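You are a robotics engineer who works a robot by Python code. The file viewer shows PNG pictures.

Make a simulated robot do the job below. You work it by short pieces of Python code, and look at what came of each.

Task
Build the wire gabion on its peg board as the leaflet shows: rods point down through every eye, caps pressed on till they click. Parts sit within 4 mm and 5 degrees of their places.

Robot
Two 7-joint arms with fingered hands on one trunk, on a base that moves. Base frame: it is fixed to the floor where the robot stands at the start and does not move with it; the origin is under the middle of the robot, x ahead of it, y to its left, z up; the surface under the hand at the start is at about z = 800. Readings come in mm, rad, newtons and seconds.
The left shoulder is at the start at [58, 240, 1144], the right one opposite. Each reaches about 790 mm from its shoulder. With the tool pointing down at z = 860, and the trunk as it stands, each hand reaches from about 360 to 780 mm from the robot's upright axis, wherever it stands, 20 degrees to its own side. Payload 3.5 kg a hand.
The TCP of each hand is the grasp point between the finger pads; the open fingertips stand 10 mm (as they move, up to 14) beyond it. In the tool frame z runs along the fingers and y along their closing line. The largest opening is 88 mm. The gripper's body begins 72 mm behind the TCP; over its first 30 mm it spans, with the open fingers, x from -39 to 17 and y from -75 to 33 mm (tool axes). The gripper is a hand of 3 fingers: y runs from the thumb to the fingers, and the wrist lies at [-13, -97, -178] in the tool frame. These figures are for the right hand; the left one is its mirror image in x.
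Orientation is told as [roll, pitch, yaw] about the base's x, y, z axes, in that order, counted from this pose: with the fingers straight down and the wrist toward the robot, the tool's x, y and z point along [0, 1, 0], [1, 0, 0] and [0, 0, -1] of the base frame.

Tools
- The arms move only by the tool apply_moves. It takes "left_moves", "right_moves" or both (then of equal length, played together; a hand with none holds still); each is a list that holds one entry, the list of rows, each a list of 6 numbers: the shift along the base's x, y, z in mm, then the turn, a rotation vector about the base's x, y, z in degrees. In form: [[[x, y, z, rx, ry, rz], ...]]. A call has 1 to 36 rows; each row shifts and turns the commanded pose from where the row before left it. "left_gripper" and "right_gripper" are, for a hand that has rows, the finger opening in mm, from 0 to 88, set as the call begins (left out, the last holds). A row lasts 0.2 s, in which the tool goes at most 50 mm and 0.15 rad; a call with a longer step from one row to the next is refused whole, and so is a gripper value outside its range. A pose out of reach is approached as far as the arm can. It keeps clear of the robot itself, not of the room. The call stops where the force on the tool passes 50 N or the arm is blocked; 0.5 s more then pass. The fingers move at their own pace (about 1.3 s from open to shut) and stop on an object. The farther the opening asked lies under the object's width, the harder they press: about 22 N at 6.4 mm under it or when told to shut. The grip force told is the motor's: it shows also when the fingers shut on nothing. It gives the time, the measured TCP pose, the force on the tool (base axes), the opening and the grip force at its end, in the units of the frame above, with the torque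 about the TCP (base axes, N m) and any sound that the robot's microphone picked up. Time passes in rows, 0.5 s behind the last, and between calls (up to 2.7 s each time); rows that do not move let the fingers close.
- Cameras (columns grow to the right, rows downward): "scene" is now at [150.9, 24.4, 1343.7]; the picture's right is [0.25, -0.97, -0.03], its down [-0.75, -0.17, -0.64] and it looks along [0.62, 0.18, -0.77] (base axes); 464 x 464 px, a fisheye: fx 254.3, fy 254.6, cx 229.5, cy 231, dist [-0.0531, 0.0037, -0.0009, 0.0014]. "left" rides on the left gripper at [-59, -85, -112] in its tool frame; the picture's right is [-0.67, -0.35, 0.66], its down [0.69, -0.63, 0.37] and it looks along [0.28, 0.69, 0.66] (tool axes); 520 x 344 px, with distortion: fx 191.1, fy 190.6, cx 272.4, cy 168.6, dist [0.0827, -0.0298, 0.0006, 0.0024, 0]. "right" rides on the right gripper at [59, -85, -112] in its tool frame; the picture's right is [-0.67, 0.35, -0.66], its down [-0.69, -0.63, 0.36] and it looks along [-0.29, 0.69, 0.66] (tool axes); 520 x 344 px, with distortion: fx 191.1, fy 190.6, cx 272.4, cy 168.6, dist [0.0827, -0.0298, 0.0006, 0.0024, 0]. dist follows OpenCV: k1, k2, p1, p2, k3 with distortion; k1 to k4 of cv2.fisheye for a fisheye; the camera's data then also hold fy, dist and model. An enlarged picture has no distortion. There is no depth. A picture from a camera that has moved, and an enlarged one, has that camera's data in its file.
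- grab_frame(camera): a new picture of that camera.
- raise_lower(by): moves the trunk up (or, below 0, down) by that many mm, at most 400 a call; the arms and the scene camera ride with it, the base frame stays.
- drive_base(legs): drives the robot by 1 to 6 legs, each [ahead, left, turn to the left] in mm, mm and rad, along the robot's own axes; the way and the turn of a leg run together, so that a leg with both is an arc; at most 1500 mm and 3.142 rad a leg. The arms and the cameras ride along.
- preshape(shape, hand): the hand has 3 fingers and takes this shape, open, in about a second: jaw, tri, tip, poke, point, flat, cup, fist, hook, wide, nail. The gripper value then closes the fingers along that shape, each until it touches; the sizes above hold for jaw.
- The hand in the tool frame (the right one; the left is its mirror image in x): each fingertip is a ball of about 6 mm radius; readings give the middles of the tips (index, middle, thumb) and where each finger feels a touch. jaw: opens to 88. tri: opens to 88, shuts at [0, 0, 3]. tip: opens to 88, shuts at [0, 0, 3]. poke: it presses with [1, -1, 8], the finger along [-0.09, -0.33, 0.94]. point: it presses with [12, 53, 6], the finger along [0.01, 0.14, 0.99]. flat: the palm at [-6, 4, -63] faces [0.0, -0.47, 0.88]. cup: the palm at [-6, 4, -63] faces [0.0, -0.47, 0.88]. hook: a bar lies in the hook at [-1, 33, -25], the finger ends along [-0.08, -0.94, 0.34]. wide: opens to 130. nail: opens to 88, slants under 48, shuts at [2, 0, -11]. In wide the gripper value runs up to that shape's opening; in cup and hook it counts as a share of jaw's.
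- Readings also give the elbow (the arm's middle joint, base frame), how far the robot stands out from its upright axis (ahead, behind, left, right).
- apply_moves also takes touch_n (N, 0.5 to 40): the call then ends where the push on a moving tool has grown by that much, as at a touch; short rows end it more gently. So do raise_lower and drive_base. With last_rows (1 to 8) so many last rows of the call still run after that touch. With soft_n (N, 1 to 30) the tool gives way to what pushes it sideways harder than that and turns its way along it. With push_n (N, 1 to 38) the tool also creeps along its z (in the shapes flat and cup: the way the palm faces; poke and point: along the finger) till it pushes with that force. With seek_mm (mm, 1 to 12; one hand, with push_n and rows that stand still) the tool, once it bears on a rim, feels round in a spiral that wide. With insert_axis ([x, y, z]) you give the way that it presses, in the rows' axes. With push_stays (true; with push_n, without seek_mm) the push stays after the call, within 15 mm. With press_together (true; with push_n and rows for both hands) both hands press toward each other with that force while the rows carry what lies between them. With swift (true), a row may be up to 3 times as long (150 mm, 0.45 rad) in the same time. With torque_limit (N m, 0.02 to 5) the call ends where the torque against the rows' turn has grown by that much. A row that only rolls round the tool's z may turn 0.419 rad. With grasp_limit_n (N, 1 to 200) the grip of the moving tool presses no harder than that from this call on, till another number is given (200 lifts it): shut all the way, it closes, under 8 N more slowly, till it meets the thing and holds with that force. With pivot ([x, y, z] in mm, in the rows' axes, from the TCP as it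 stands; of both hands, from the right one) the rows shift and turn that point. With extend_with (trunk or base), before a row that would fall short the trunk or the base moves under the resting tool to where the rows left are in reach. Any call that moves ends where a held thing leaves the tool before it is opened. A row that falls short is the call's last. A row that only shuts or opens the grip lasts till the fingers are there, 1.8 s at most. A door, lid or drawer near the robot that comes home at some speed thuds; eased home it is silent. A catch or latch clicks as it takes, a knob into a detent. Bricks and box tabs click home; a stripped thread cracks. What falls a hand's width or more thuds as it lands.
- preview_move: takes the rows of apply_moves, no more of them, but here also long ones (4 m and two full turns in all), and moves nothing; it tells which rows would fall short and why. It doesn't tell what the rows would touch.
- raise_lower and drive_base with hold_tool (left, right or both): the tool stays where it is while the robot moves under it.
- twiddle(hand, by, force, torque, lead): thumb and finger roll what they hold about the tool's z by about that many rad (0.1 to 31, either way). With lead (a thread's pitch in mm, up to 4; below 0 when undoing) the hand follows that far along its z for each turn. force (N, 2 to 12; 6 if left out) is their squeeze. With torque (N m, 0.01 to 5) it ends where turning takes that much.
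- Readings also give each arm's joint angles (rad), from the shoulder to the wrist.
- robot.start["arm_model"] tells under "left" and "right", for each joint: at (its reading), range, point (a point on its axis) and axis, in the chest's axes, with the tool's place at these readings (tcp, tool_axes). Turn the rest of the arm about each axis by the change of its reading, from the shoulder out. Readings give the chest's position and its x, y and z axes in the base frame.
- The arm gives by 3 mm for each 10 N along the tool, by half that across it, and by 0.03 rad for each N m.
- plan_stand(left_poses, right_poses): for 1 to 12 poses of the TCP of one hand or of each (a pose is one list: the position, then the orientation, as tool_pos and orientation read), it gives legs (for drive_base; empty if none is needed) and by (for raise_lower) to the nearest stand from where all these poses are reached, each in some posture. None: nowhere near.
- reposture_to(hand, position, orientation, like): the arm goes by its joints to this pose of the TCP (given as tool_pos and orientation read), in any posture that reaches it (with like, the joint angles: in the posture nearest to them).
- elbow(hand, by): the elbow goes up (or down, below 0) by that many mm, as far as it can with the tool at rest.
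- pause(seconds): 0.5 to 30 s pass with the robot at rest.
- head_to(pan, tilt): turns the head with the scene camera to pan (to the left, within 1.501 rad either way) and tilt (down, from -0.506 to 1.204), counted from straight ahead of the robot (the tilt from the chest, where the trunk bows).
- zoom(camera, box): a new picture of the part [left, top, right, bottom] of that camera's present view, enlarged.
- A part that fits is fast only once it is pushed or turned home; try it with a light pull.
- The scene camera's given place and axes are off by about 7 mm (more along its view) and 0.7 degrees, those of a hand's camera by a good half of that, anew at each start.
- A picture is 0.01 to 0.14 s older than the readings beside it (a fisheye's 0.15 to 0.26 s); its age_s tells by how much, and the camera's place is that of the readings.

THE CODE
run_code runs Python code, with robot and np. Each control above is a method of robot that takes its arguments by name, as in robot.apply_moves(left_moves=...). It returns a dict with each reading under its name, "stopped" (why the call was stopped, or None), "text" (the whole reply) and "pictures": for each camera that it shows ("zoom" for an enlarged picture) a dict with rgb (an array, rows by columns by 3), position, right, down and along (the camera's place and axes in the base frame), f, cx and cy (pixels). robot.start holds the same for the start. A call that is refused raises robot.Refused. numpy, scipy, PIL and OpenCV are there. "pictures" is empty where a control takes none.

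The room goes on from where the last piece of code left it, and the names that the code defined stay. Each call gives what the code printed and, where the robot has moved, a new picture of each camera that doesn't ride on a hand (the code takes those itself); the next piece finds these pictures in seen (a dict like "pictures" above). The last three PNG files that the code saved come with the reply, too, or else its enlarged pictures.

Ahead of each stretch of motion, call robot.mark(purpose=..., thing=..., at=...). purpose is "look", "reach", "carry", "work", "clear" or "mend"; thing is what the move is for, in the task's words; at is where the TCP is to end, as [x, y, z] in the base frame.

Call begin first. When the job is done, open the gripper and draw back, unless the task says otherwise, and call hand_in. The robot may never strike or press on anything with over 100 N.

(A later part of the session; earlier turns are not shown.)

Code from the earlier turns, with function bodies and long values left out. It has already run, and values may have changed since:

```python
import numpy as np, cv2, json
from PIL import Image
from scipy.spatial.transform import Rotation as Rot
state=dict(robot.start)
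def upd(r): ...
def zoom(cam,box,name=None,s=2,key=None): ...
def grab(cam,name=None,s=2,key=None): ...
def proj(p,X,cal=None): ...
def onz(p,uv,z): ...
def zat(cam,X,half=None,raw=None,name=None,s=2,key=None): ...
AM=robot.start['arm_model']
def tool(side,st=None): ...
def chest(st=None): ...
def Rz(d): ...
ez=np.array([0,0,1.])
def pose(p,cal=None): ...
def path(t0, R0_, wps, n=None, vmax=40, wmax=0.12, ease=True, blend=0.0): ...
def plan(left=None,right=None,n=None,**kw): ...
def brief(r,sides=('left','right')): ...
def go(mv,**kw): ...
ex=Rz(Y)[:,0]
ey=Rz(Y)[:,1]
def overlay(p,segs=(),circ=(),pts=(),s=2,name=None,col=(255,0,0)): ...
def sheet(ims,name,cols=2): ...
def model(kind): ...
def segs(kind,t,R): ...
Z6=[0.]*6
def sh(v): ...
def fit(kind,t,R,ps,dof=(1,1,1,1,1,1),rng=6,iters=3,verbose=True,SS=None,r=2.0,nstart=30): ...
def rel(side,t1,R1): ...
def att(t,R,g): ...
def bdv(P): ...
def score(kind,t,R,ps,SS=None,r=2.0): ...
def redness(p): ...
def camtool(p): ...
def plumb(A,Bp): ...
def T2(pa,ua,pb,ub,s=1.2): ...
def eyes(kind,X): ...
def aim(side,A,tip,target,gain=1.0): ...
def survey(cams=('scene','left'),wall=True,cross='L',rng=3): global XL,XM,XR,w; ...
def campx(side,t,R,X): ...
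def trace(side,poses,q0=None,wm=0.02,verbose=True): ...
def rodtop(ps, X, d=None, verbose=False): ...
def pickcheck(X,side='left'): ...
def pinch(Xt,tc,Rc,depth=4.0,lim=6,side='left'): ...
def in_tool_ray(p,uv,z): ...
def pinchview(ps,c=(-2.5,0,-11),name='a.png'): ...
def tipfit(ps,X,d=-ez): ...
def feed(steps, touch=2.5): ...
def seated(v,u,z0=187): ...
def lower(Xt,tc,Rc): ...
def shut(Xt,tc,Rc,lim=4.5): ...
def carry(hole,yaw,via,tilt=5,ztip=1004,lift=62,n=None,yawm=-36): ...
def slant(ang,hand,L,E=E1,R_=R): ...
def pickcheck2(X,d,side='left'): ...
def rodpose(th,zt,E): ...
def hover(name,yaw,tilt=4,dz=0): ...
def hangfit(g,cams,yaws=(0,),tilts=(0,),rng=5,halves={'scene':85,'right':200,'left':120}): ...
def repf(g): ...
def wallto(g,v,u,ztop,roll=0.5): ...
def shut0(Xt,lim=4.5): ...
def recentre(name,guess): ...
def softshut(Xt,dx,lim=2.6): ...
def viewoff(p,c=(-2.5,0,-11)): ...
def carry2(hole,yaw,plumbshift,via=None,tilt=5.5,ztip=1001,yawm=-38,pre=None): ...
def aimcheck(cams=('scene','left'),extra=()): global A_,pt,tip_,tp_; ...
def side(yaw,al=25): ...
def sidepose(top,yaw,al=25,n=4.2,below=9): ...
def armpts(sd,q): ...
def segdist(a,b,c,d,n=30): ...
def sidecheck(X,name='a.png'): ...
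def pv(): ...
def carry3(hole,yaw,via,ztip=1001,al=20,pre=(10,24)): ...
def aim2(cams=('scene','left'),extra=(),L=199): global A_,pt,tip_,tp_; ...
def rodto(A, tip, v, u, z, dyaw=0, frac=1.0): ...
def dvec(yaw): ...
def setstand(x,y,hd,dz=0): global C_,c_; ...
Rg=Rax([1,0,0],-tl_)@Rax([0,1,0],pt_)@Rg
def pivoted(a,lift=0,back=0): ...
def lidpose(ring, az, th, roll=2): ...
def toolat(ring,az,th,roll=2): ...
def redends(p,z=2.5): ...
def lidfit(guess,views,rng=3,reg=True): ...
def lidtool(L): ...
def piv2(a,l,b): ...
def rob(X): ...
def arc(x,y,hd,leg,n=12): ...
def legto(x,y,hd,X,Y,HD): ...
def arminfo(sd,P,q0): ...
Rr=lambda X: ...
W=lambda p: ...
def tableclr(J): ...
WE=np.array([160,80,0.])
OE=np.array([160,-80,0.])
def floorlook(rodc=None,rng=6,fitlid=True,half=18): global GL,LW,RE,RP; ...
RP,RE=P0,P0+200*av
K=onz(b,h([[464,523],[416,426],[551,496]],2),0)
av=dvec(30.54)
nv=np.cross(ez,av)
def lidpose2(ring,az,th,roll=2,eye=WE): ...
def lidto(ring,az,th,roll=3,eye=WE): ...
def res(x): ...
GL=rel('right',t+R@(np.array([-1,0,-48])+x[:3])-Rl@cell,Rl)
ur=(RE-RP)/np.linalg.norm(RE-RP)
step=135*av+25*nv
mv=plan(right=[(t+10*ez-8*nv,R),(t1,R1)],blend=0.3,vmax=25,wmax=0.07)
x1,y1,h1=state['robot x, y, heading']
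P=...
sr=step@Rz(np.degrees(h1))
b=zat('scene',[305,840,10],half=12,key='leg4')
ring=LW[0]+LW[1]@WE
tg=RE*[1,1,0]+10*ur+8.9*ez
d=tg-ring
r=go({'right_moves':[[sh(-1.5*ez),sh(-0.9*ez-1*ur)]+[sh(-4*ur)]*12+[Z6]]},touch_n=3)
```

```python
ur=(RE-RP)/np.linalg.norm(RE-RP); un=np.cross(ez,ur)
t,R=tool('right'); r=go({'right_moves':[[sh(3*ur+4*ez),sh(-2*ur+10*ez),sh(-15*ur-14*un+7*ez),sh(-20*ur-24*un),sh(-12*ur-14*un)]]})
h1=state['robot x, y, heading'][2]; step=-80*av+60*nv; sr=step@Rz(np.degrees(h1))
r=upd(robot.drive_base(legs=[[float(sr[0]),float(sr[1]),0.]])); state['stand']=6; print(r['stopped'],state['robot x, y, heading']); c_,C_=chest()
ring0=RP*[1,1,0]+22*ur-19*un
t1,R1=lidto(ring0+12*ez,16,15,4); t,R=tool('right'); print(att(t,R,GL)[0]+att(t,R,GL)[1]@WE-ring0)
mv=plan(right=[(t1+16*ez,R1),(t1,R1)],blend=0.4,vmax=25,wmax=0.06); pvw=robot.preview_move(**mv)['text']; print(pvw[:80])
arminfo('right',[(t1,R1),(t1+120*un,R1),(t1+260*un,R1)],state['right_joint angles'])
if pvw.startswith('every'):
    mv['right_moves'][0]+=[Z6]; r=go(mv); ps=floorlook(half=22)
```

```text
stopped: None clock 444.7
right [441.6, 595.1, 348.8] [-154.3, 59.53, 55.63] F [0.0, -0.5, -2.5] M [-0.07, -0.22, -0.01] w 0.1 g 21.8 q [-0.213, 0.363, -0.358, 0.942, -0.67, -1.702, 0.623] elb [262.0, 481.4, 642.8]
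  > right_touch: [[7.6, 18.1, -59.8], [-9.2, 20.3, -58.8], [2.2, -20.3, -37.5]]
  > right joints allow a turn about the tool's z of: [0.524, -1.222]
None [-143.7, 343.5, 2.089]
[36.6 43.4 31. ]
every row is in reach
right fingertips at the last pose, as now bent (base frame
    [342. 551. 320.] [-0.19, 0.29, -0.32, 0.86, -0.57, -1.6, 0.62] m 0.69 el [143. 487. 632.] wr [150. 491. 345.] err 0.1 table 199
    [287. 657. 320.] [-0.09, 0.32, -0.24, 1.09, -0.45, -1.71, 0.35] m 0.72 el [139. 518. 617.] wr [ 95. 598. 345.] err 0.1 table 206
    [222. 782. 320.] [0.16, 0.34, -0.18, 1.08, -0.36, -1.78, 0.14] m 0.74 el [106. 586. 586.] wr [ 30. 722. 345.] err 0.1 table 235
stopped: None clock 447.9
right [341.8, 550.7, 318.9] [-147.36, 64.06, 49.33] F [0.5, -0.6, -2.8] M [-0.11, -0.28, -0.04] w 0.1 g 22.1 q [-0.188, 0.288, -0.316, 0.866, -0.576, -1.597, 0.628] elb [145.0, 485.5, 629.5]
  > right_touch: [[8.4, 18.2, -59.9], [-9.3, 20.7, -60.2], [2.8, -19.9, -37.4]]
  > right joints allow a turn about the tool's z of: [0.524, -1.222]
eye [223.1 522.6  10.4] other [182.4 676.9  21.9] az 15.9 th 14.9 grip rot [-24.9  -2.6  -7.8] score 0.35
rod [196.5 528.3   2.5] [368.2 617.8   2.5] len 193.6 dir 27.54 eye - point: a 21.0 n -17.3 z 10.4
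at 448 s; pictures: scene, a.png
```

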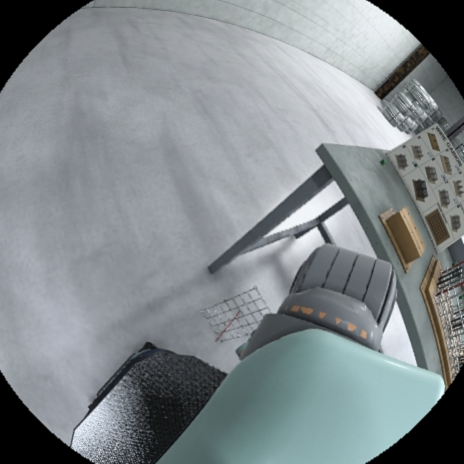

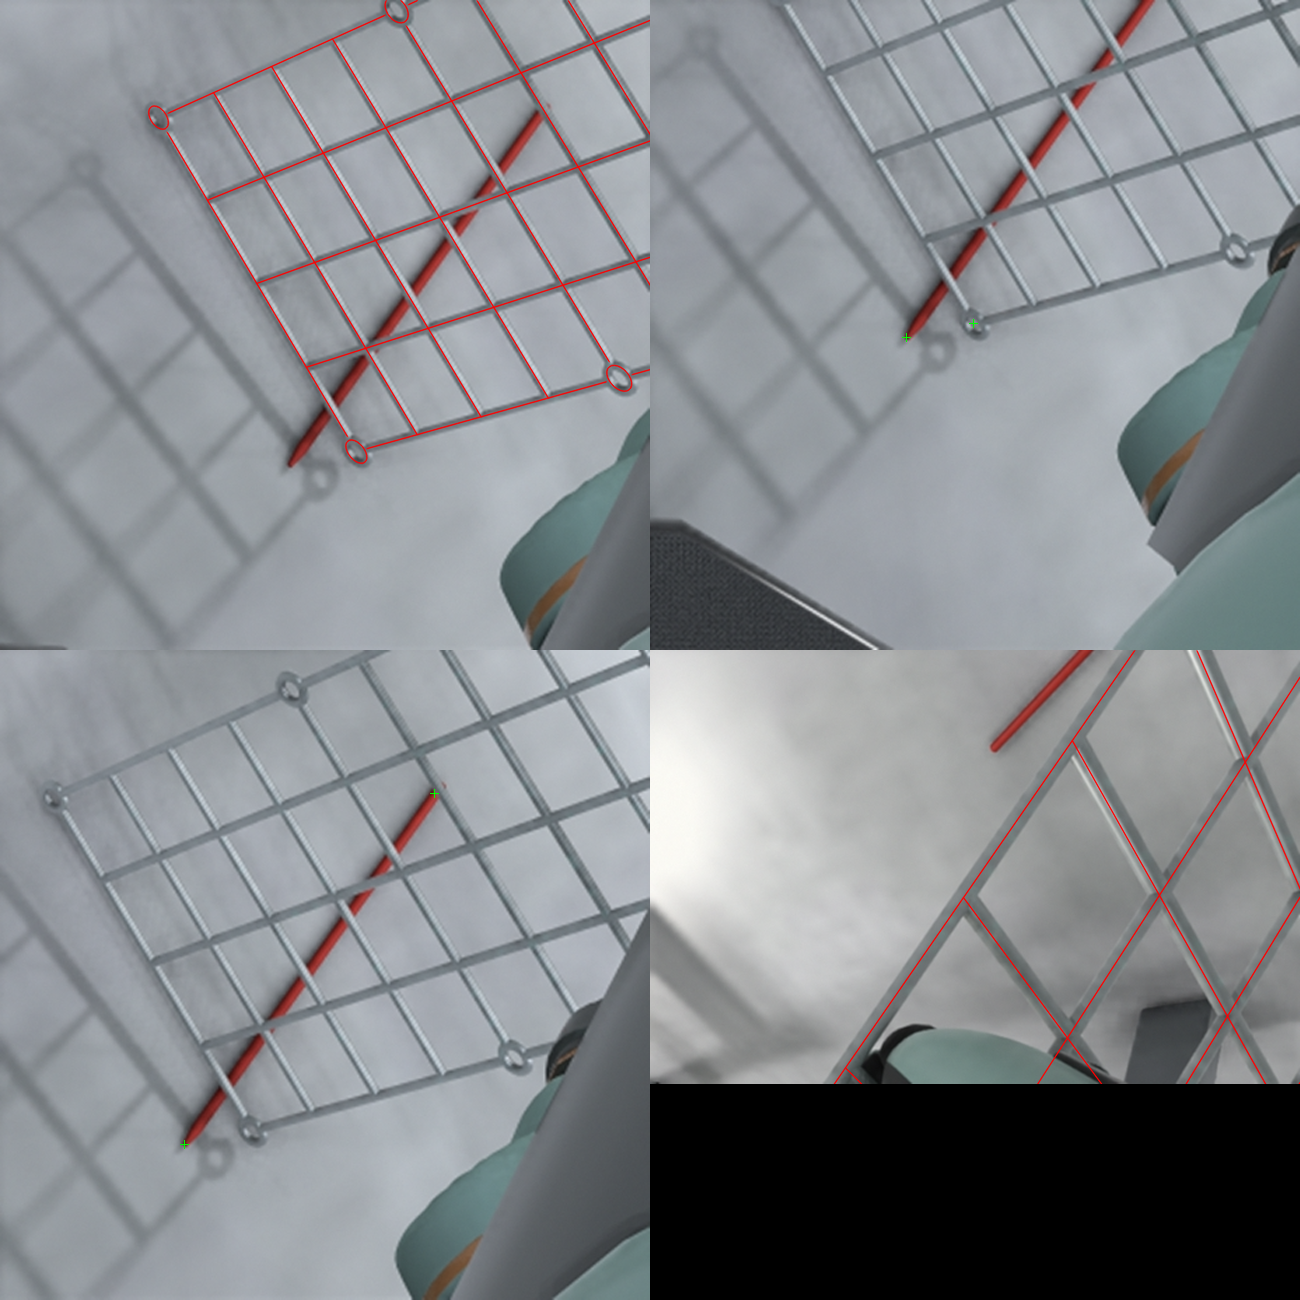

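```python
def rollrows(L,dir0,rate=0.045,gap=9,per=5):
    rw=[]; s=0
    while s<L-1e-6:
        st=min(per,L-s); dd=dir0-rate*max(0,s+st/2-gap); rw.append(sh(dvec(dd+90)*st)); s+=st
    return rw
r=go({'right_moves':[[sh(-2*ez),sh(-0.9*ez+1*un)]+rollrows(158,27.5)+[Z6]]},touch_n=3)
ps=floorlook(rodc=(RP+RE)/2+145*un,half=22); u_=(RE-RP)/np.linalg.norm(RE-RP); E_=RP+200*u_; print('a of flat end',E_@av,'n',RP@nv,E_@nv,'v gap',(K[0]-E_)@ex,'u to K1',(K[0]-E_)@ey)
```

```text
stopped: stopped in row 29 (right hand): the force on the tool changed by as much as was asked; the commanded pose now lies on the row's line, as far along as the tool got clock 454.2
right [289.0, 665.5, 316.0] [-147.54, 64.06, 48.87] F [0.0, -0.7, -2.5] M [-0.17, -0.31, -0.04] w 0.1 g 21.7 q [-0.07, 0.319, -0.215, 1.07, -0.473, -1.682, 0.332] elb [134.7, 519.8, 616.0]
  > right_touch: [[8.4, 18.5, -60.2], [-8.9, 20.6, -60.1], [1.5, -20.2, -36.2]]
  > right joints allow a turn about the tool's z of: [0.873, -1.222]
  > stopped in row 29 (right hand): the force on the tool changed by as much as was asked; the commanded pose now lies on the row's line, as far along as the tool got
eye [164.2 635.1   8.5] other [125.5 790.   18.3] az 15.1 th 16.1 grip rot [-26.1  -2.1  -8.3] score 0.25
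rod [146.  643.    2.5] [338.7 697.3   2.5] len 200.2 dir 15.73 eye - point: a 15.4 n -12.5 z 8.5
a of flat end 645.858771915788 n 479.59491404182234 428.4791018621953 v gap -25.65071047937348 u to K1 128.78238377174588
at 454 s; pictures: scene, a.png
```

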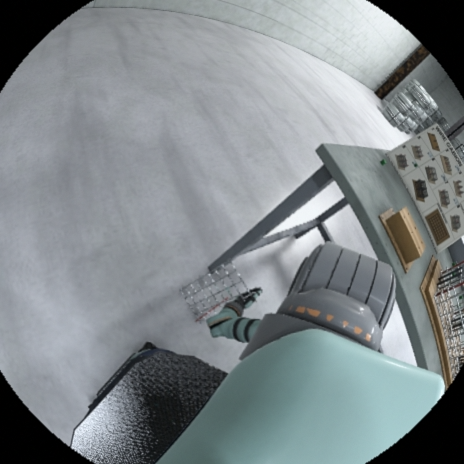

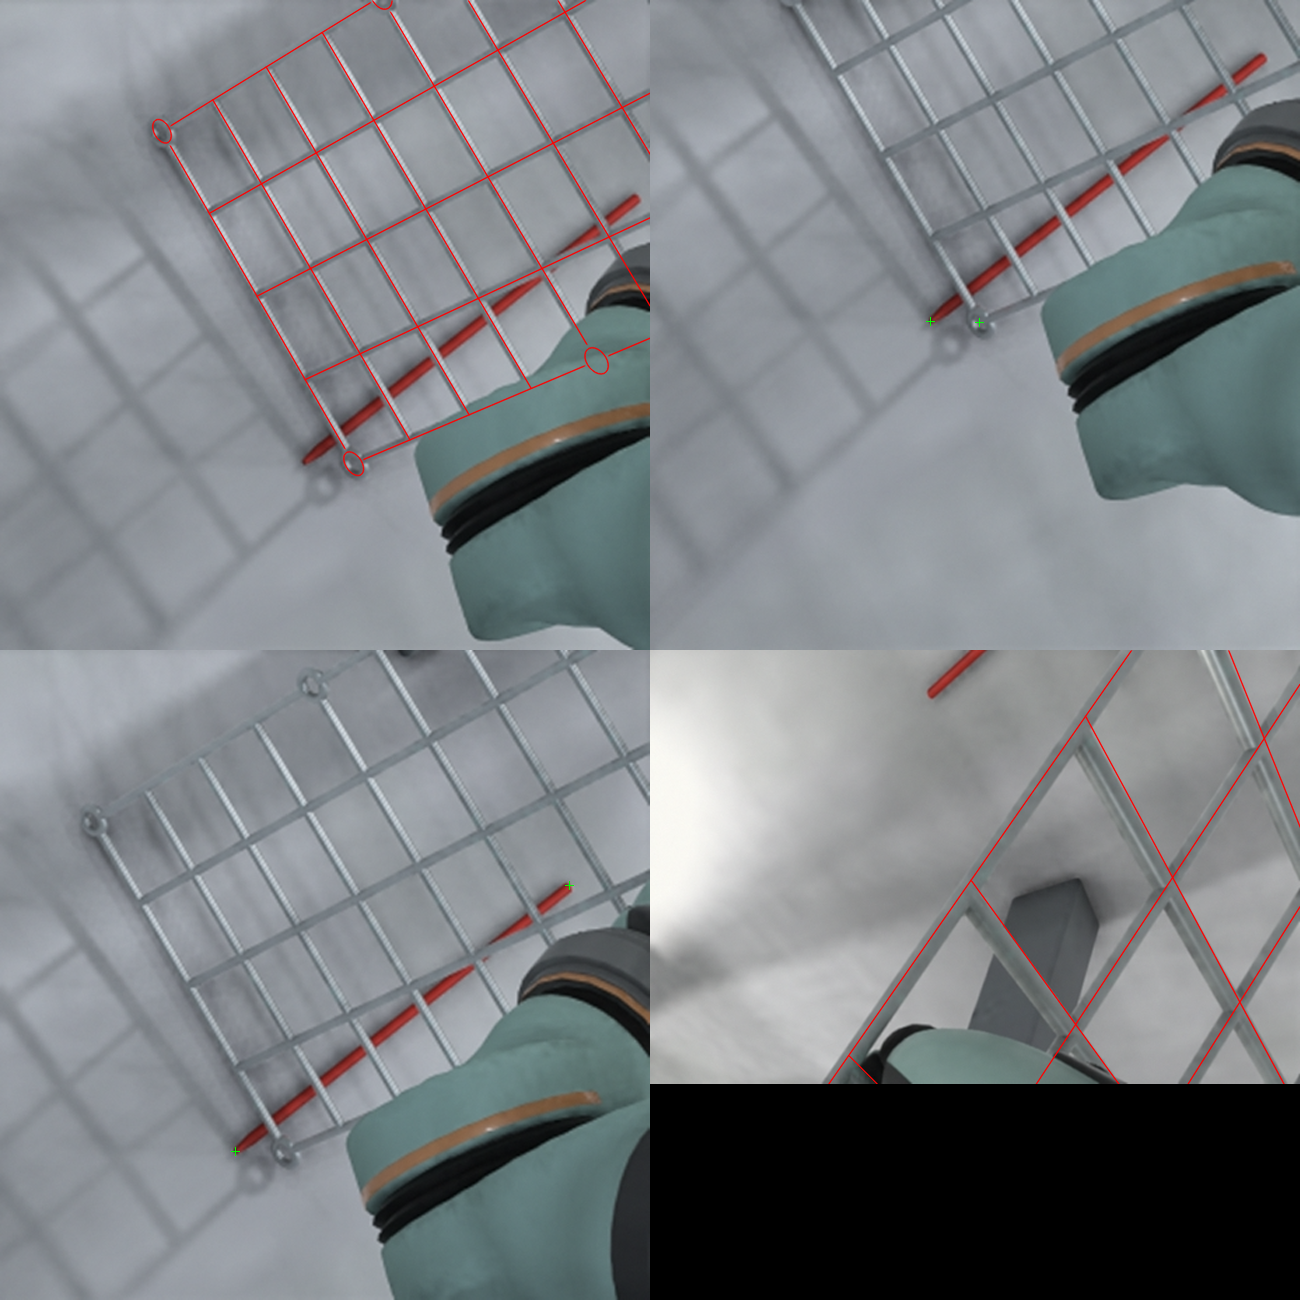

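```python
ur=(RE-RP)/np.linalg.norm(RE-RP); un=np.cross(ez,ur)
rw=[sh(-2*un+4*ez),sh(4*un+6*ez+1*ur),sh(10*un+2*ez+1*ur),sh(11*un-1*ez),sh(5*un-6*ez),sh(-4.4*ez)]+[sh(-x_*un) for x_ in(3,5,6,6,6,6,6,5,3)]+[Z6]
r=go({'right_moves':[rw]},touch_n=4)
ps=floorlook(half=22); u_=(RE-RP)/np.linalg.norm(RE-RP); E_=RP+200*u_
def legclear():
    u_=(RE-RP)/np.linalg.norm(RE-RP); E_=RP+200*u_; n_=np.cross(ez,u_)
    print('clearance at corner %.1f, roll to corner %.1f, to middle of face %.1f, oblique %.1f'%((K[0]-E_)@u_,(K[0]-E_)@n_,((K[0]+K[1])/2-E_)@n_,np.degrees(np.arctan2(u_@ey,u_@ex))))
legclear()
```

```text
stopped: None clock 458.7
right [295.3, 650.0, 317.4] [-147.65, 64.17, 49.16] F [-1.1, 0.3, -3.1] M [-0.14, -0.28, 0.0] w 0.1 g 21.8 q [-0.103, 0.309, -0.218, 1.065, -0.504, -1.667, 0.358] elb [137.2, 514.0, 618.6]
  > right_touch: [[7.5, 18.0, -60.0], [-9.0, 20.4, -60.1], [2.4, -18.6, -35.9]]
  > right joints allow a turn about the tool's z of: [0.873, -1.222]
eye [171.2 617.    7.1] other [131.  771.6  17. ] az 15.6 th 16.2 grip rot [-26.1  -2.2  -8.1] score 0.28
rod [150.4 625.1   2.5] [342.9 679.7   2.5] len 200.1 dir 15.84 eye - point: a 17.9 n -13.4 z 7.1
clearance at corner -0.5, roll to corner 149.4, to middle of face 168.1, oblique 10.7
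at 459 s; pictures: scene, a.png
```

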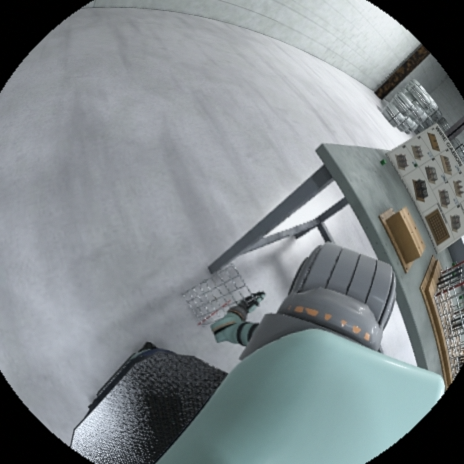

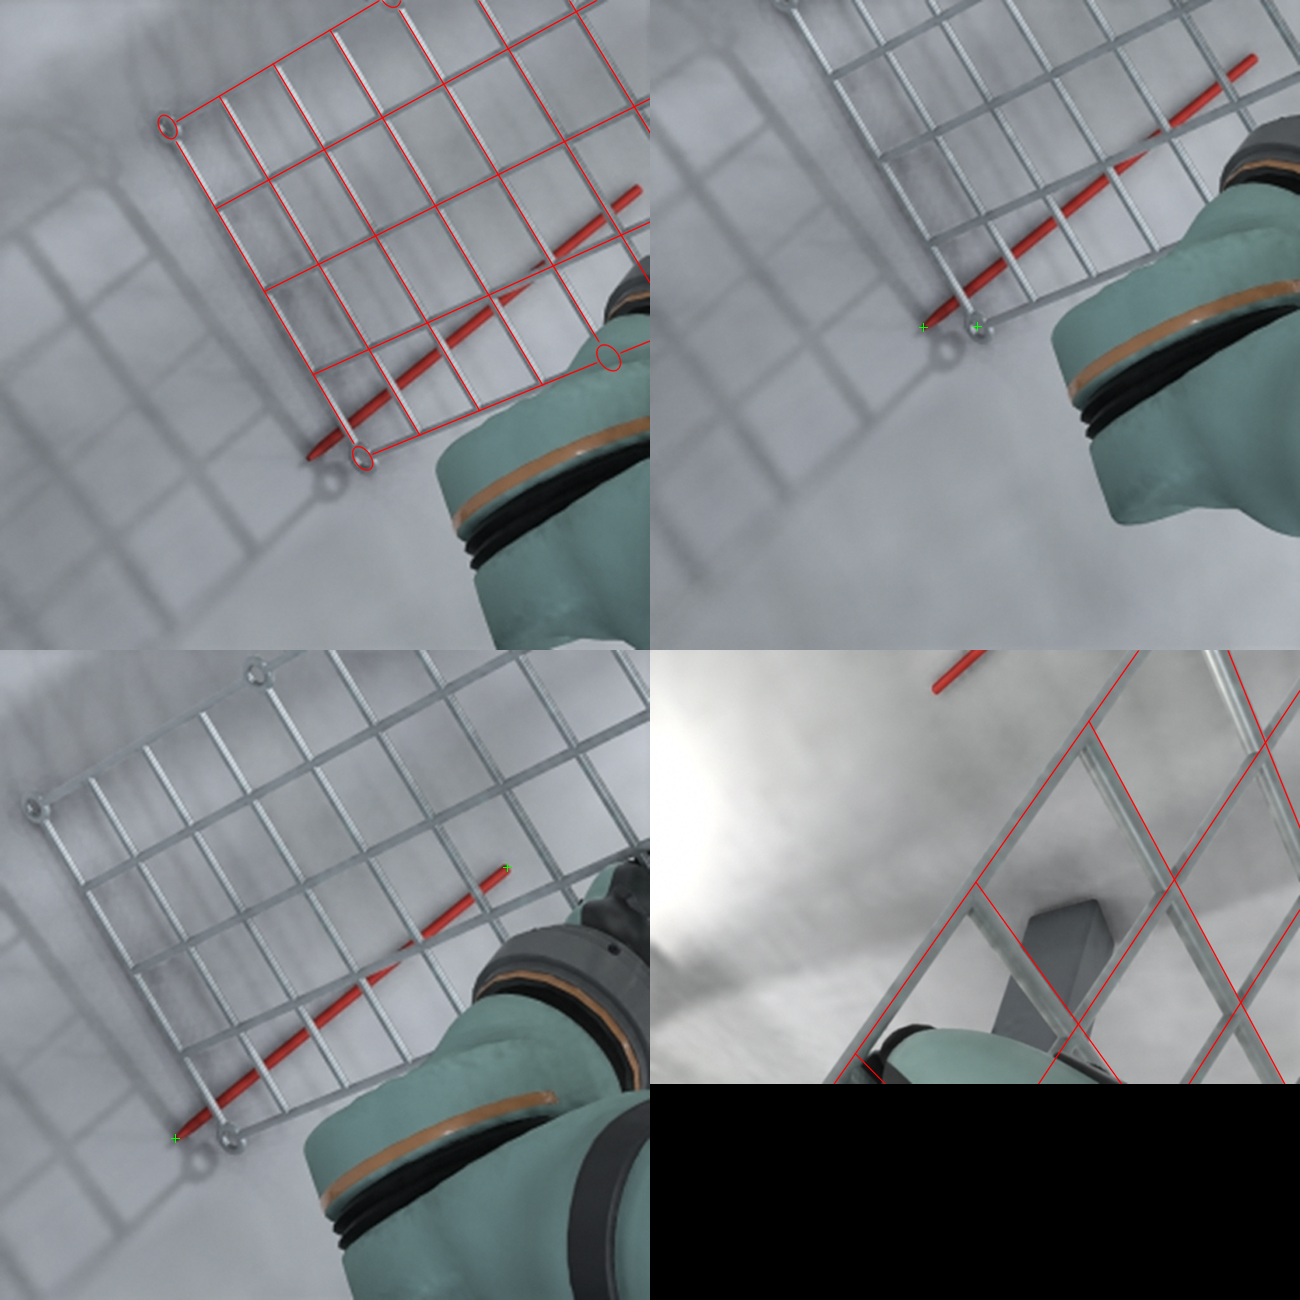

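```python
ps=floorlook(); legclear()
s=grab('scene','b.png',2); r=grab('right','c.png',2)
print(state['robot x, y, heading'], tool('right'))
```

```text
eye [171.  616.8   7.5] other [131.  771.4  17.4] az 15.6 th 16.3 grip rot [-26.2  -2.2  -8.1] score 0.28
rod [150.4 625.    2.5] [342.9 679.7   2.5] len 200.1 dir 15.85 eye - point: a 17.6 n -13.5 z 7.5
clearance at corner -0.5, roll to corner 149.4, to middle of face 168.1, oblique 10.7
[-143.5, 343.4, 2.089] (array([295.3, 650. , 317.4]), array([[ 0.3,  0.3,  0.9],
       [-0.9,  0.3,  0.2],
       [-0.2, -0.9,  0.4]]))
at 459 s; pictures: a.png, b.png, c.png
```

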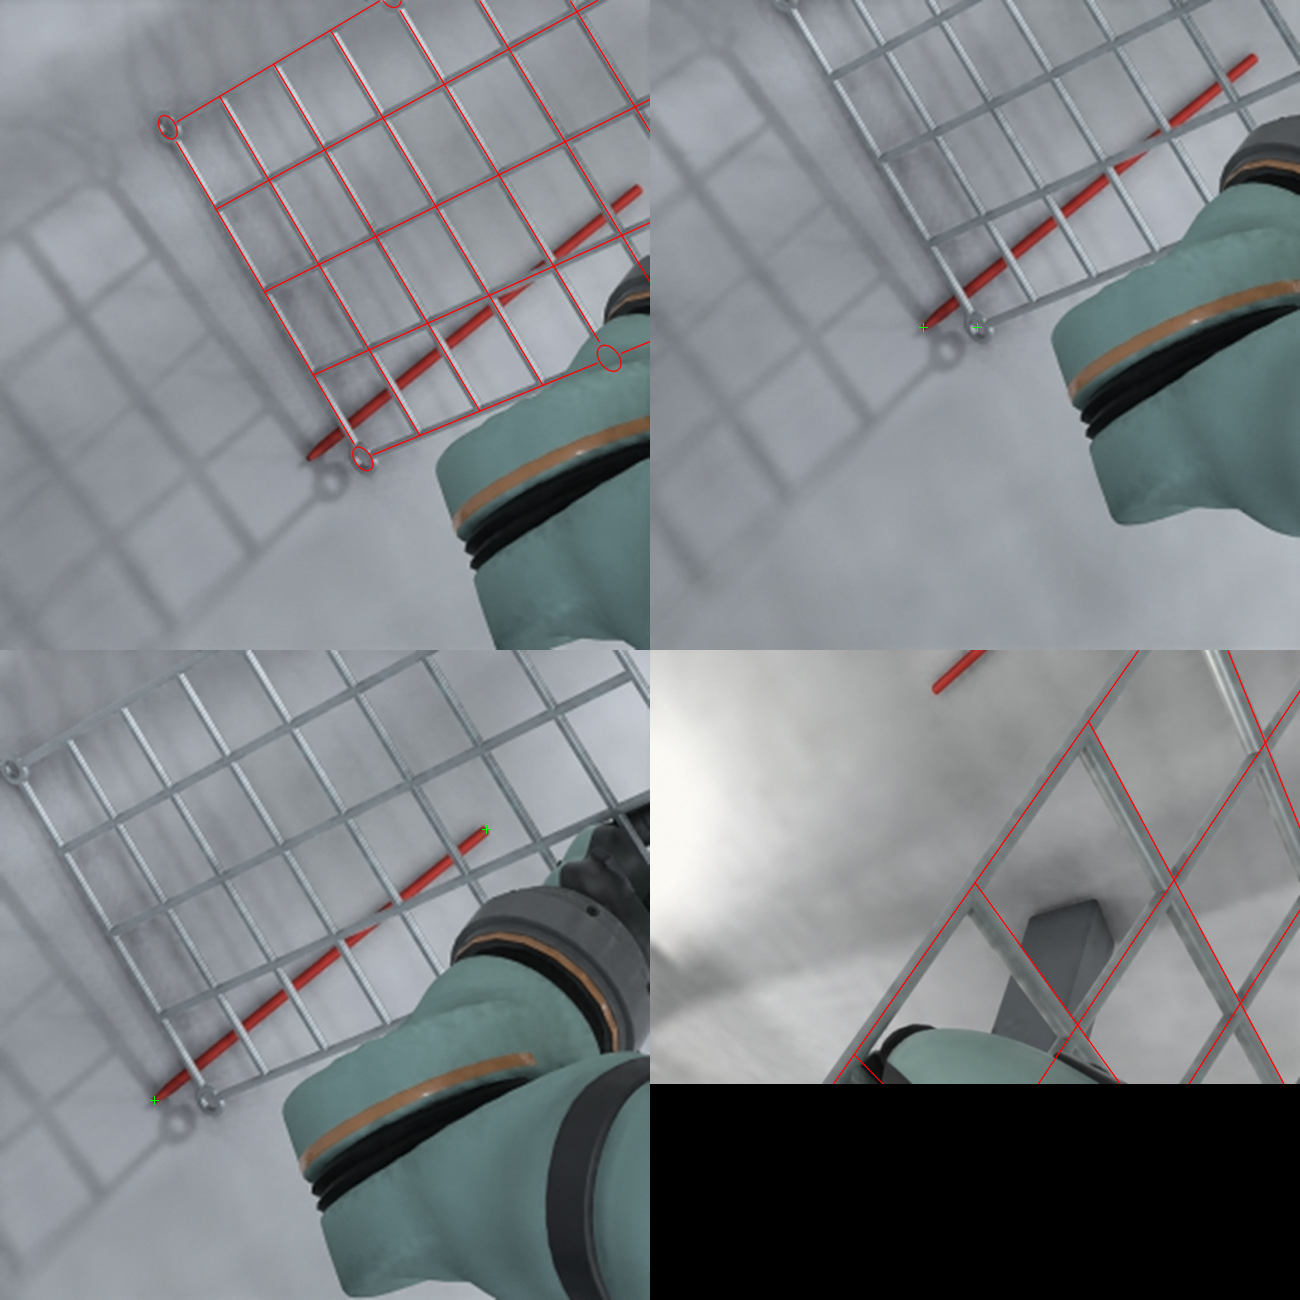

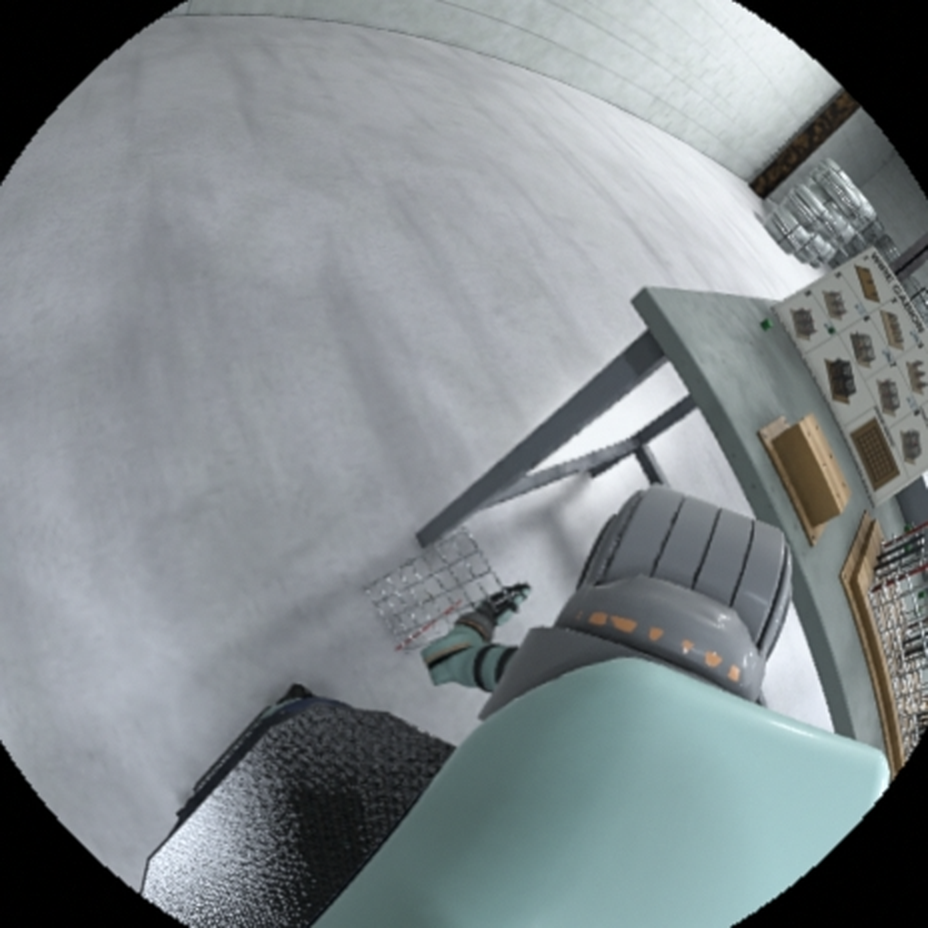

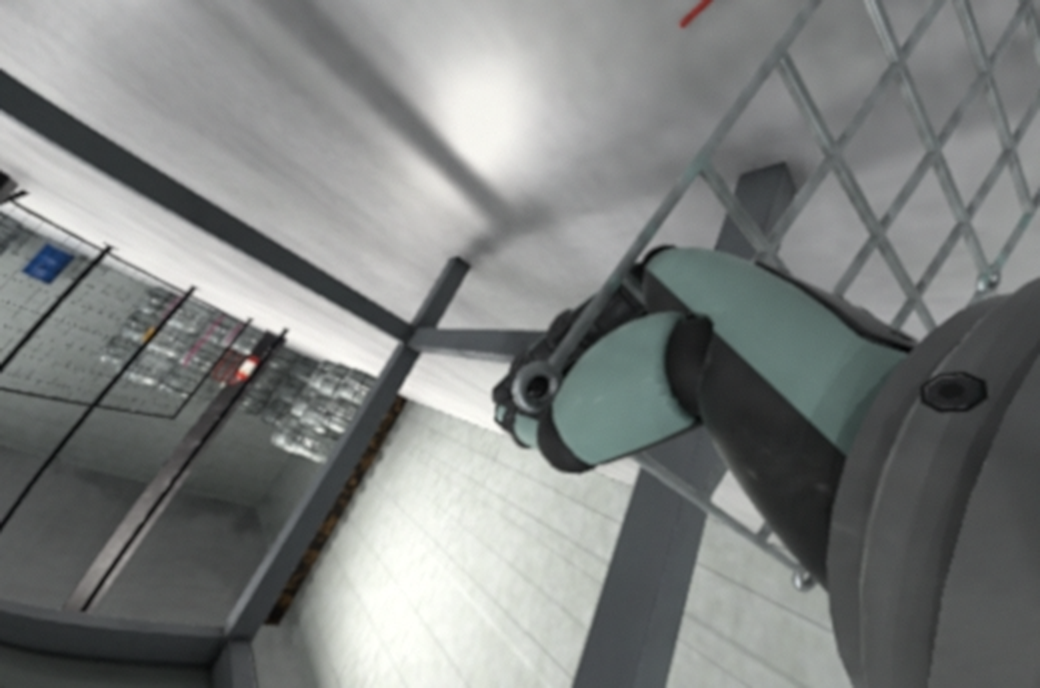

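```python
print({k:state[k] for k in state if 'stands' in k})
print(WE,OE,GL)
u_=(RE-RP)/np.linalg.norm(RE-RP); n_=np.cross(ez,u_)
q0=state['right_joint angles']
def legdist(L,T=None):
    P=np.vstack(segs('flat',*L)); 
    S=[np.linspace(s[i],s[i+1],12) for s in segs('flat',*L) for i in range(len(s)-1)]; P=np.vstack(S)
    if T is not None: P=np.vstack([P,T[0]+T[1]@[0,0,14],T[0]+T[1]@[-24,30,-30],T[0]+T[1]@[24,30,-30],T[0]+T[1]@[-24,-40,-30],T[0]+T[1]@[24,-40,-30]])
    d=P-K[0]; v=d@ex; uu=d@ey
    return round(float(np.hypot(np.maximum(np.maximum(-v,v-36),0),np.maximum(np.maximum(-uu,uu-38),0)).min()))
for az,th,roll in [(16,5,-15),(16,10,-15),(5,10,-12),(0,14,-10),(-5,14,-8),(10,8,-18)]:
    X=RE+u_*9; X[2]=7.5
    L=lidpose2(X,az,th,roll,OE); T=lidto(X,az,th,roll,OE)
    print(az,th,roll,'WE',L[0]+L[1]@WE,'leg',legdist(L,T))
    P=path(*tool('right'),[T],n=6); Q=trace('right',P,verbose=False); arminfo('right',[T],Q[-1])
```

```text
{'stands out': [426.0, 252.0, 546.0, 541.0]}
[160.  80.   0.] [160. -80.   0.] (array([ -38.9,  123.7, -134.3]), array([[ 0.1,  1. , -0.1],
       [ 0.8, -0.2, -0.6],
       [-0.6, -0. , -0.8]]))
16 5 -15 WE [397.6 534.6  48.8] leg 54
    [430. 654. 361.] [-0.05, 0.48, -0.29, 0.65, -0.52, -1.49, 0.26] m 0.61 el [167. 555. 626.] wr [241. 582. 350.] err 0.1 table 181
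16 10 -15 WE [401.  535.6  48.3] leg 61
    [460. 662. 353.] [-0.04, 0.54, -0.34, 0.58, -0.52, -1.31, 0.25] m 0.55 el [175. 568. 630.] wr [270. 590. 360.] err 0.1 table 172
5 10 -12 WE [370.9 526.7  40.3] leg 92
    [455. 623. 350.] [-0.06, 0.49, -0.22, 0.64, -0.39, -1.36, 0.2] m 0.61 el [171. 557. 629.] wr [255. 591. 356.] err 0.1 table 176
0 14 -10 WE [358.3 524.6  34.5] leg 123
    [472. 602. 340.] [-0.04, 0.5, -0.22, 0.57, -0.35, -1.22, 0.21] m 0.53 el [171. 562. 628.] wr [271. 588. 360.] err 0.1 table 177
-5 14 -8 WE [343.1 523.8  29.1] leg 132
    [463. 580. 337.] [-0.05, 0.47, -0.16, 0.59, -0.3, -1.26, 0.21] m 0.56 el [167. 555. 626.] wr [261. 584. 356.] err 0.1 table 181
10 8 -18 WE [384.7 533.5  56.5] leg 51
    [442. 667. 359.] [-0.06, 0.53, -0.25, 0.73, -0.39, -1.43, 0.07] m 0.70 el [179. 564. 634.] wr [246. 614. 359.] err 0.1 table 168
at 459 s; pictures: none, as the robot has not moved
```

```python
def pathcheck(wps,**kw):
    P=path(*tool('right'),wps,**kw); out=[]
    for T in P:
        L=att(*T,GL); out.append((round(float(min((L[0]+L[1]@WE)[2],(L[0]+L[1]@OE)[2])),1),legdist(L,T)))
    print(out); Q=trace('right',P,verbose=False); rg=np.array(AM['right']['range'])
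    print('margin',min(np.minimum(q-rg[:,0],rg[:,1]-q).min() for q in Q).round(2),'table',min(tableclr(armpts('right',q)[0]) for q in Q),'err',max(np.linalg.norm(armpts('right',q)[1]-T[0]) for q,T in zip(Q,P)).round(1))
def floorlook2(eye=OE,rng=6,half=18):
    global GL,LW,RP,RE
    t,R=tool('right'); Lg=att(t,R,GL); sg=np.sign(eye[1])
    ps=[zat('scene',Lg[0]+Lg[1]@[60,0,0],half=38),zat('scene',Lg[0]+Lg[1]@[130,20*sg,0],half=22),zoom('right',[250,0,460,140]),zoom('right',[200,60,440,300])]
    LW=fit('flat',*Lg,ps,rng=rng,verbose=False); GL=rel('right',*LW)
    rot=np.degrees(Rot.from_matrix(GL[1]@Rg.T).as_rotvec()).round(1)
    ring=LW[0]+LW[1]@eye; nrm=np.cross(LW[1][:,0],LW[1][:,1]); nrm*=np.sign(nrm@av)
    print('eye',ring,'predicted',Lg[0]+Lg[1]@eye,'az %.1f th %.1f'%(np.degrees(np.arctan2(nrm[1],nrm[0])),-np.degrees(np.arcsin(nrm[2]))),'grip rot',rot,'score %.2f'%score('flat',*LW,ps))
    a=zat('scene',(RP+RE)/2,half=half+10)
    m=redness(a)>0.16; yy,xx=np.nonzero(m); X=onz(a,np.c_[xx,yy].astype(float),2.5); c=X.mean(0); u=np.linalg.svd(X-c,full_matrices=False)[2][0]
    for _ in range(3):
        dd=np.abs((X-c)@np.cross(ez,u)); k=dd<max(4,np.percentile(dd,80)); c=X[k].mean(0); u=np.linalg.svd(X[k]-c,full_matrices=False)[2][0]
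    u*=np.sign(u@av); s=(X[k]-c)@u; RP,RE=c+u*s.min(),c+u*s.max()
    print('rod',RP,RE,'len %.1f dir %.2f'%(s.max()-s.min(),np.degrees(np.arctan2(u[1],u[0]))),'eye - point: a %.1f n %.1f z %.1f'%((ring-RP)@u,(ring-RP)@np.cross(ez,u),ring[2]))
    z=zat('scene',ring,half=8)
    sheet([overlay(ps[1],segs('flat',*LW),s=1.4),overlay(z,s=1.4,pts=[ring,RP,RE]),overlay(a,s=1.4,pts=[RP,RE]),overlay(ps[2],segs('flat',*LW),s=1.25)],'a.png'); return ps
RP0,RE0=RP.copy(),RE.copy()
t,R=tool('right')
X=RE+u_*13; X[2]=17
T1=(t+[2,-4,18],R); T3=lidto(X,5,10,-12,OE); T2_=(T3[0]+[0,0,10],T3[1])
pathcheck([T1,T2_,T3],vmax=25,blend=0.4)
mv=plan(right=[T1,T2_,T3],vmax=25,blend=0.4); print(robot.preview_move(**mv)['text'])
```

```text
[(18.9, 90), (28.2, 76), (30.9, 60), (29.1, 52), (27.7, 56), (26.9, 61), (26.7, 73), (24.6, 90), (17.0, 94)]
margin 0.7 table 153 err 0.1
every row is in reach
right fingertips at the last pose, as now bent (base frame): [[461.0, 618.0, 362.0], [453.0, 630.0, 366.0], [457.0, 621.0, 364.0]]
at 459 s; pictures: scene
```

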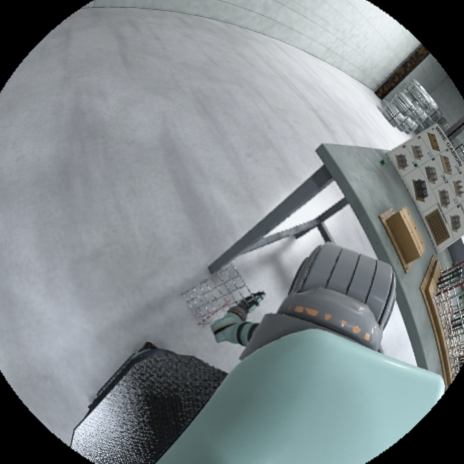

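```python
robot.mark(purpose='mend',thing='rod on the floor',at=[float(v) for v in T3[0]])
mv['right_moves'][0]+= [Z6]
r=go(mv); ps=floorlook2(OE)
```

```text
stopped: None clock 460.9
right [457.7, 622.1, 358.8] [174.81, 62.91, 8.25] F [1.1, -0.4, -2.9] M [-0.05, -0.19, 0.01] w 0.1 g 22.2 q [-0.122, 0.506, -0.19, 0.749, -0.38, -1.382, 0.169] elb [182.5, 545.9, 641.4]
  > right_touch: [[8.0, 17.5, -60.2], [-8.9, 21.3, -60.2], [2.6, -18.6, -35.6]]
  > right joints allow a turn about the tool's z of: [0.698, -0.524]
eye [352.6 687.7  23.2] predicted [355.3 681.3  15.6] az 5.3 th 9.7 grip rot [-25.9  -2.3  -7.4] score 0.26
rod [150.4 625.1   2.5] [343.  679.8   2.5] len 200.2 dir 15.86 eye - point: a 211.6 n 5.0 z 23.2
at 461 s; pictures: scene, a.png
```

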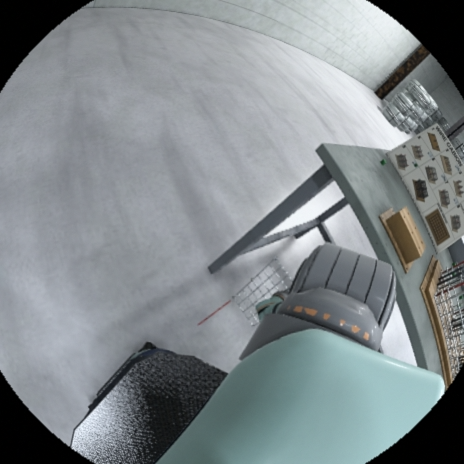

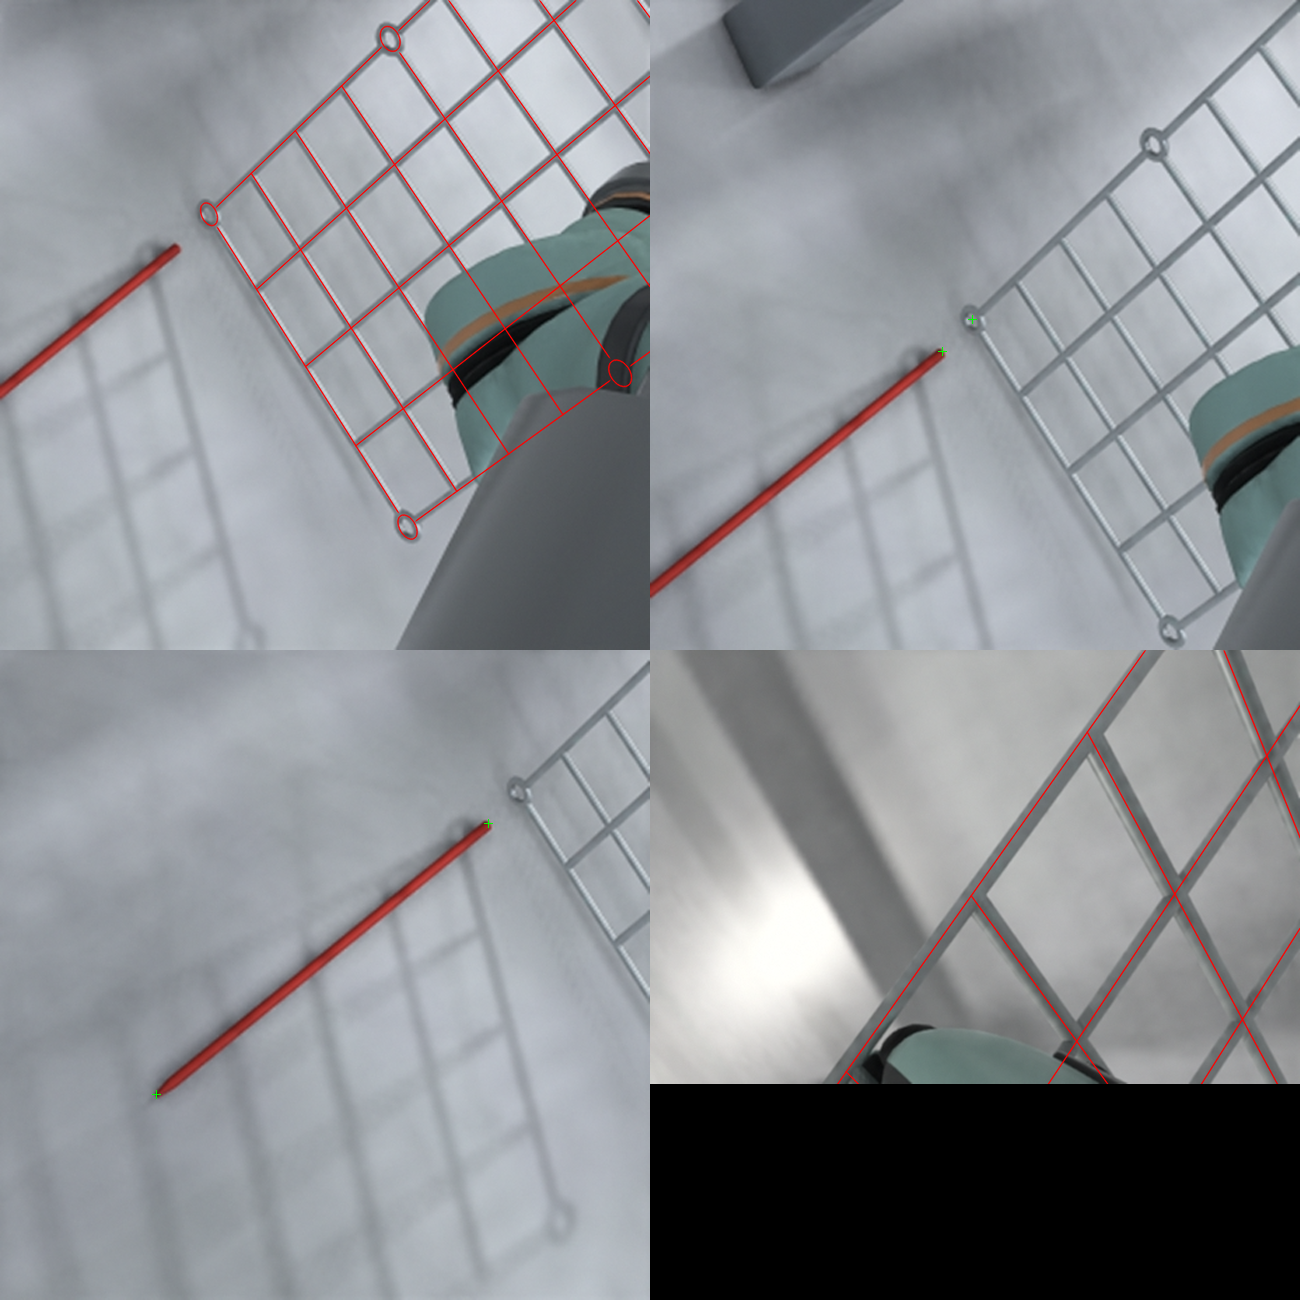

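```python
from scipy.ndimage import gaussian_filter, map_coordinates
from scipy.optimize import minimize
def shadowpts(L,zmax=170):
    W,E=model('flat'); P=np.vstack([np.linspace(a,b,max(3,int(np.linalg.norm(b-a)/4))) for a,b in W])
    th=np.linspace(0,2*np.pi,12,endpoint=False)
    P=np.vstack([P]+[c+5.9*np.c_[np.cos(th),np.sin(th),0*th] for c,_ in E])
    X=L[0]+P@L[1].T; return X[X[:,2]<zmax]
def shadowfit(L,l0=None,zmax=170,fixl=False,verbose=True,half=34):
    X=shadowpts(L,zmax); l=np.array([-1.0,0.0]) if l0 is None else np.array(l0,float)
    low=X[np.argmin(X[:,2])]
    cen=X.mean(0); cen=np.r_[cen[:2]+l*cen[2]*0.8,0]
    p=zat('scene',(cen*0.6+low*0.4),half=half); g_=np.asarray(p['rgb']).astype(float); red=cv2.dilate((redness(p)>0.08).astype(np.uint8),np.ones((9,9)))>0
    g_=np.log(g_.mean(2)+5); sc=464/(2*half)
    D=gaussian_filter(g_,0.35*sc)-gaussian_filter(g_,1.6*sc)
    mk=np.zeros(g_.shape,np.uint8)
    for s in segs('flat',*L): cv2.polylines(mk,[np.round(proj(p,s)).astype(np.int32)],False,1,int(2.2*sc))
    gr=np.asarray(p['rgb']).astype(float); arm=(gr.mean(2)<95)|((gr[...,1]-gr[...,0])>14); arm=cv2.dilate(arm.astype(np.uint8),np.ones((25,25)))>0
    D[(mk>0)|red|arm]=0; D=np.clip(D,-0.04,0.04)
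    cam=pose(p)[1]
    def S(x):
        ll=l if fixl else x[1:3]; d=(low-cam); d=d/-d[2]; Xs=X-d*x[0]
        return np.c_[Xs[:,:2]+ll*Xs[:,2:3],np.zeros(len(X))]
    def f(x):
        uv=proj(p,S(x)); return map_coordinates(D,[uv[:,1],uv[:,0]],order=1,cval=0).mean()*1000
    if l0 is None:
        best=min(((f([dz,a,b]),dz,a,b) for dz in(-8,-4,0,4) for a in np.arange(-1.6,0.2,0.03) for b in np.arange(-0.8,0.8,0.03))); x0=np.array(best[1:])
    else:
        x0=np.r_[min((f(np.r_[dz,l]),dz) for dz in np.arange(-10,10,0.5))[1],l]
    r=minimize(f,x0,method='Nelder-Mead',options=dict(initial_simplex=np.vstack([x0,x0+np.diag([1,0.02,0.02])]),xatol=1e-3,fatol=1e-4))
    if verbose: print('shadow: dz %.1f light'%r.x[0],np.round(r.x[1:],3).tolist(),'score %.1f'%r.fun)
    im=overlay(p,s=2); 
    for q in proj(p,S(r.x)): cv2.circle(im,(int((q[0]+.5)*2),int((q[1]+.5)*2)),1,(255,0,0),-1)
    Image.fromarray(im).save('b.png'); d=(low-cam); d=d/-d[2]
    return r.x,-d*r.x[0]
xs,dX=shadowfit(LW)
print(dX, LW[0]+LW[1]@OE+dX)
```

```text
shadow: dz -3.6 light [-1.318, -0.382] score -18.5
[ 2.1  0.2 -3.6] [354.6 687.9  19.6]
at 461 s; pictures: b.png
```

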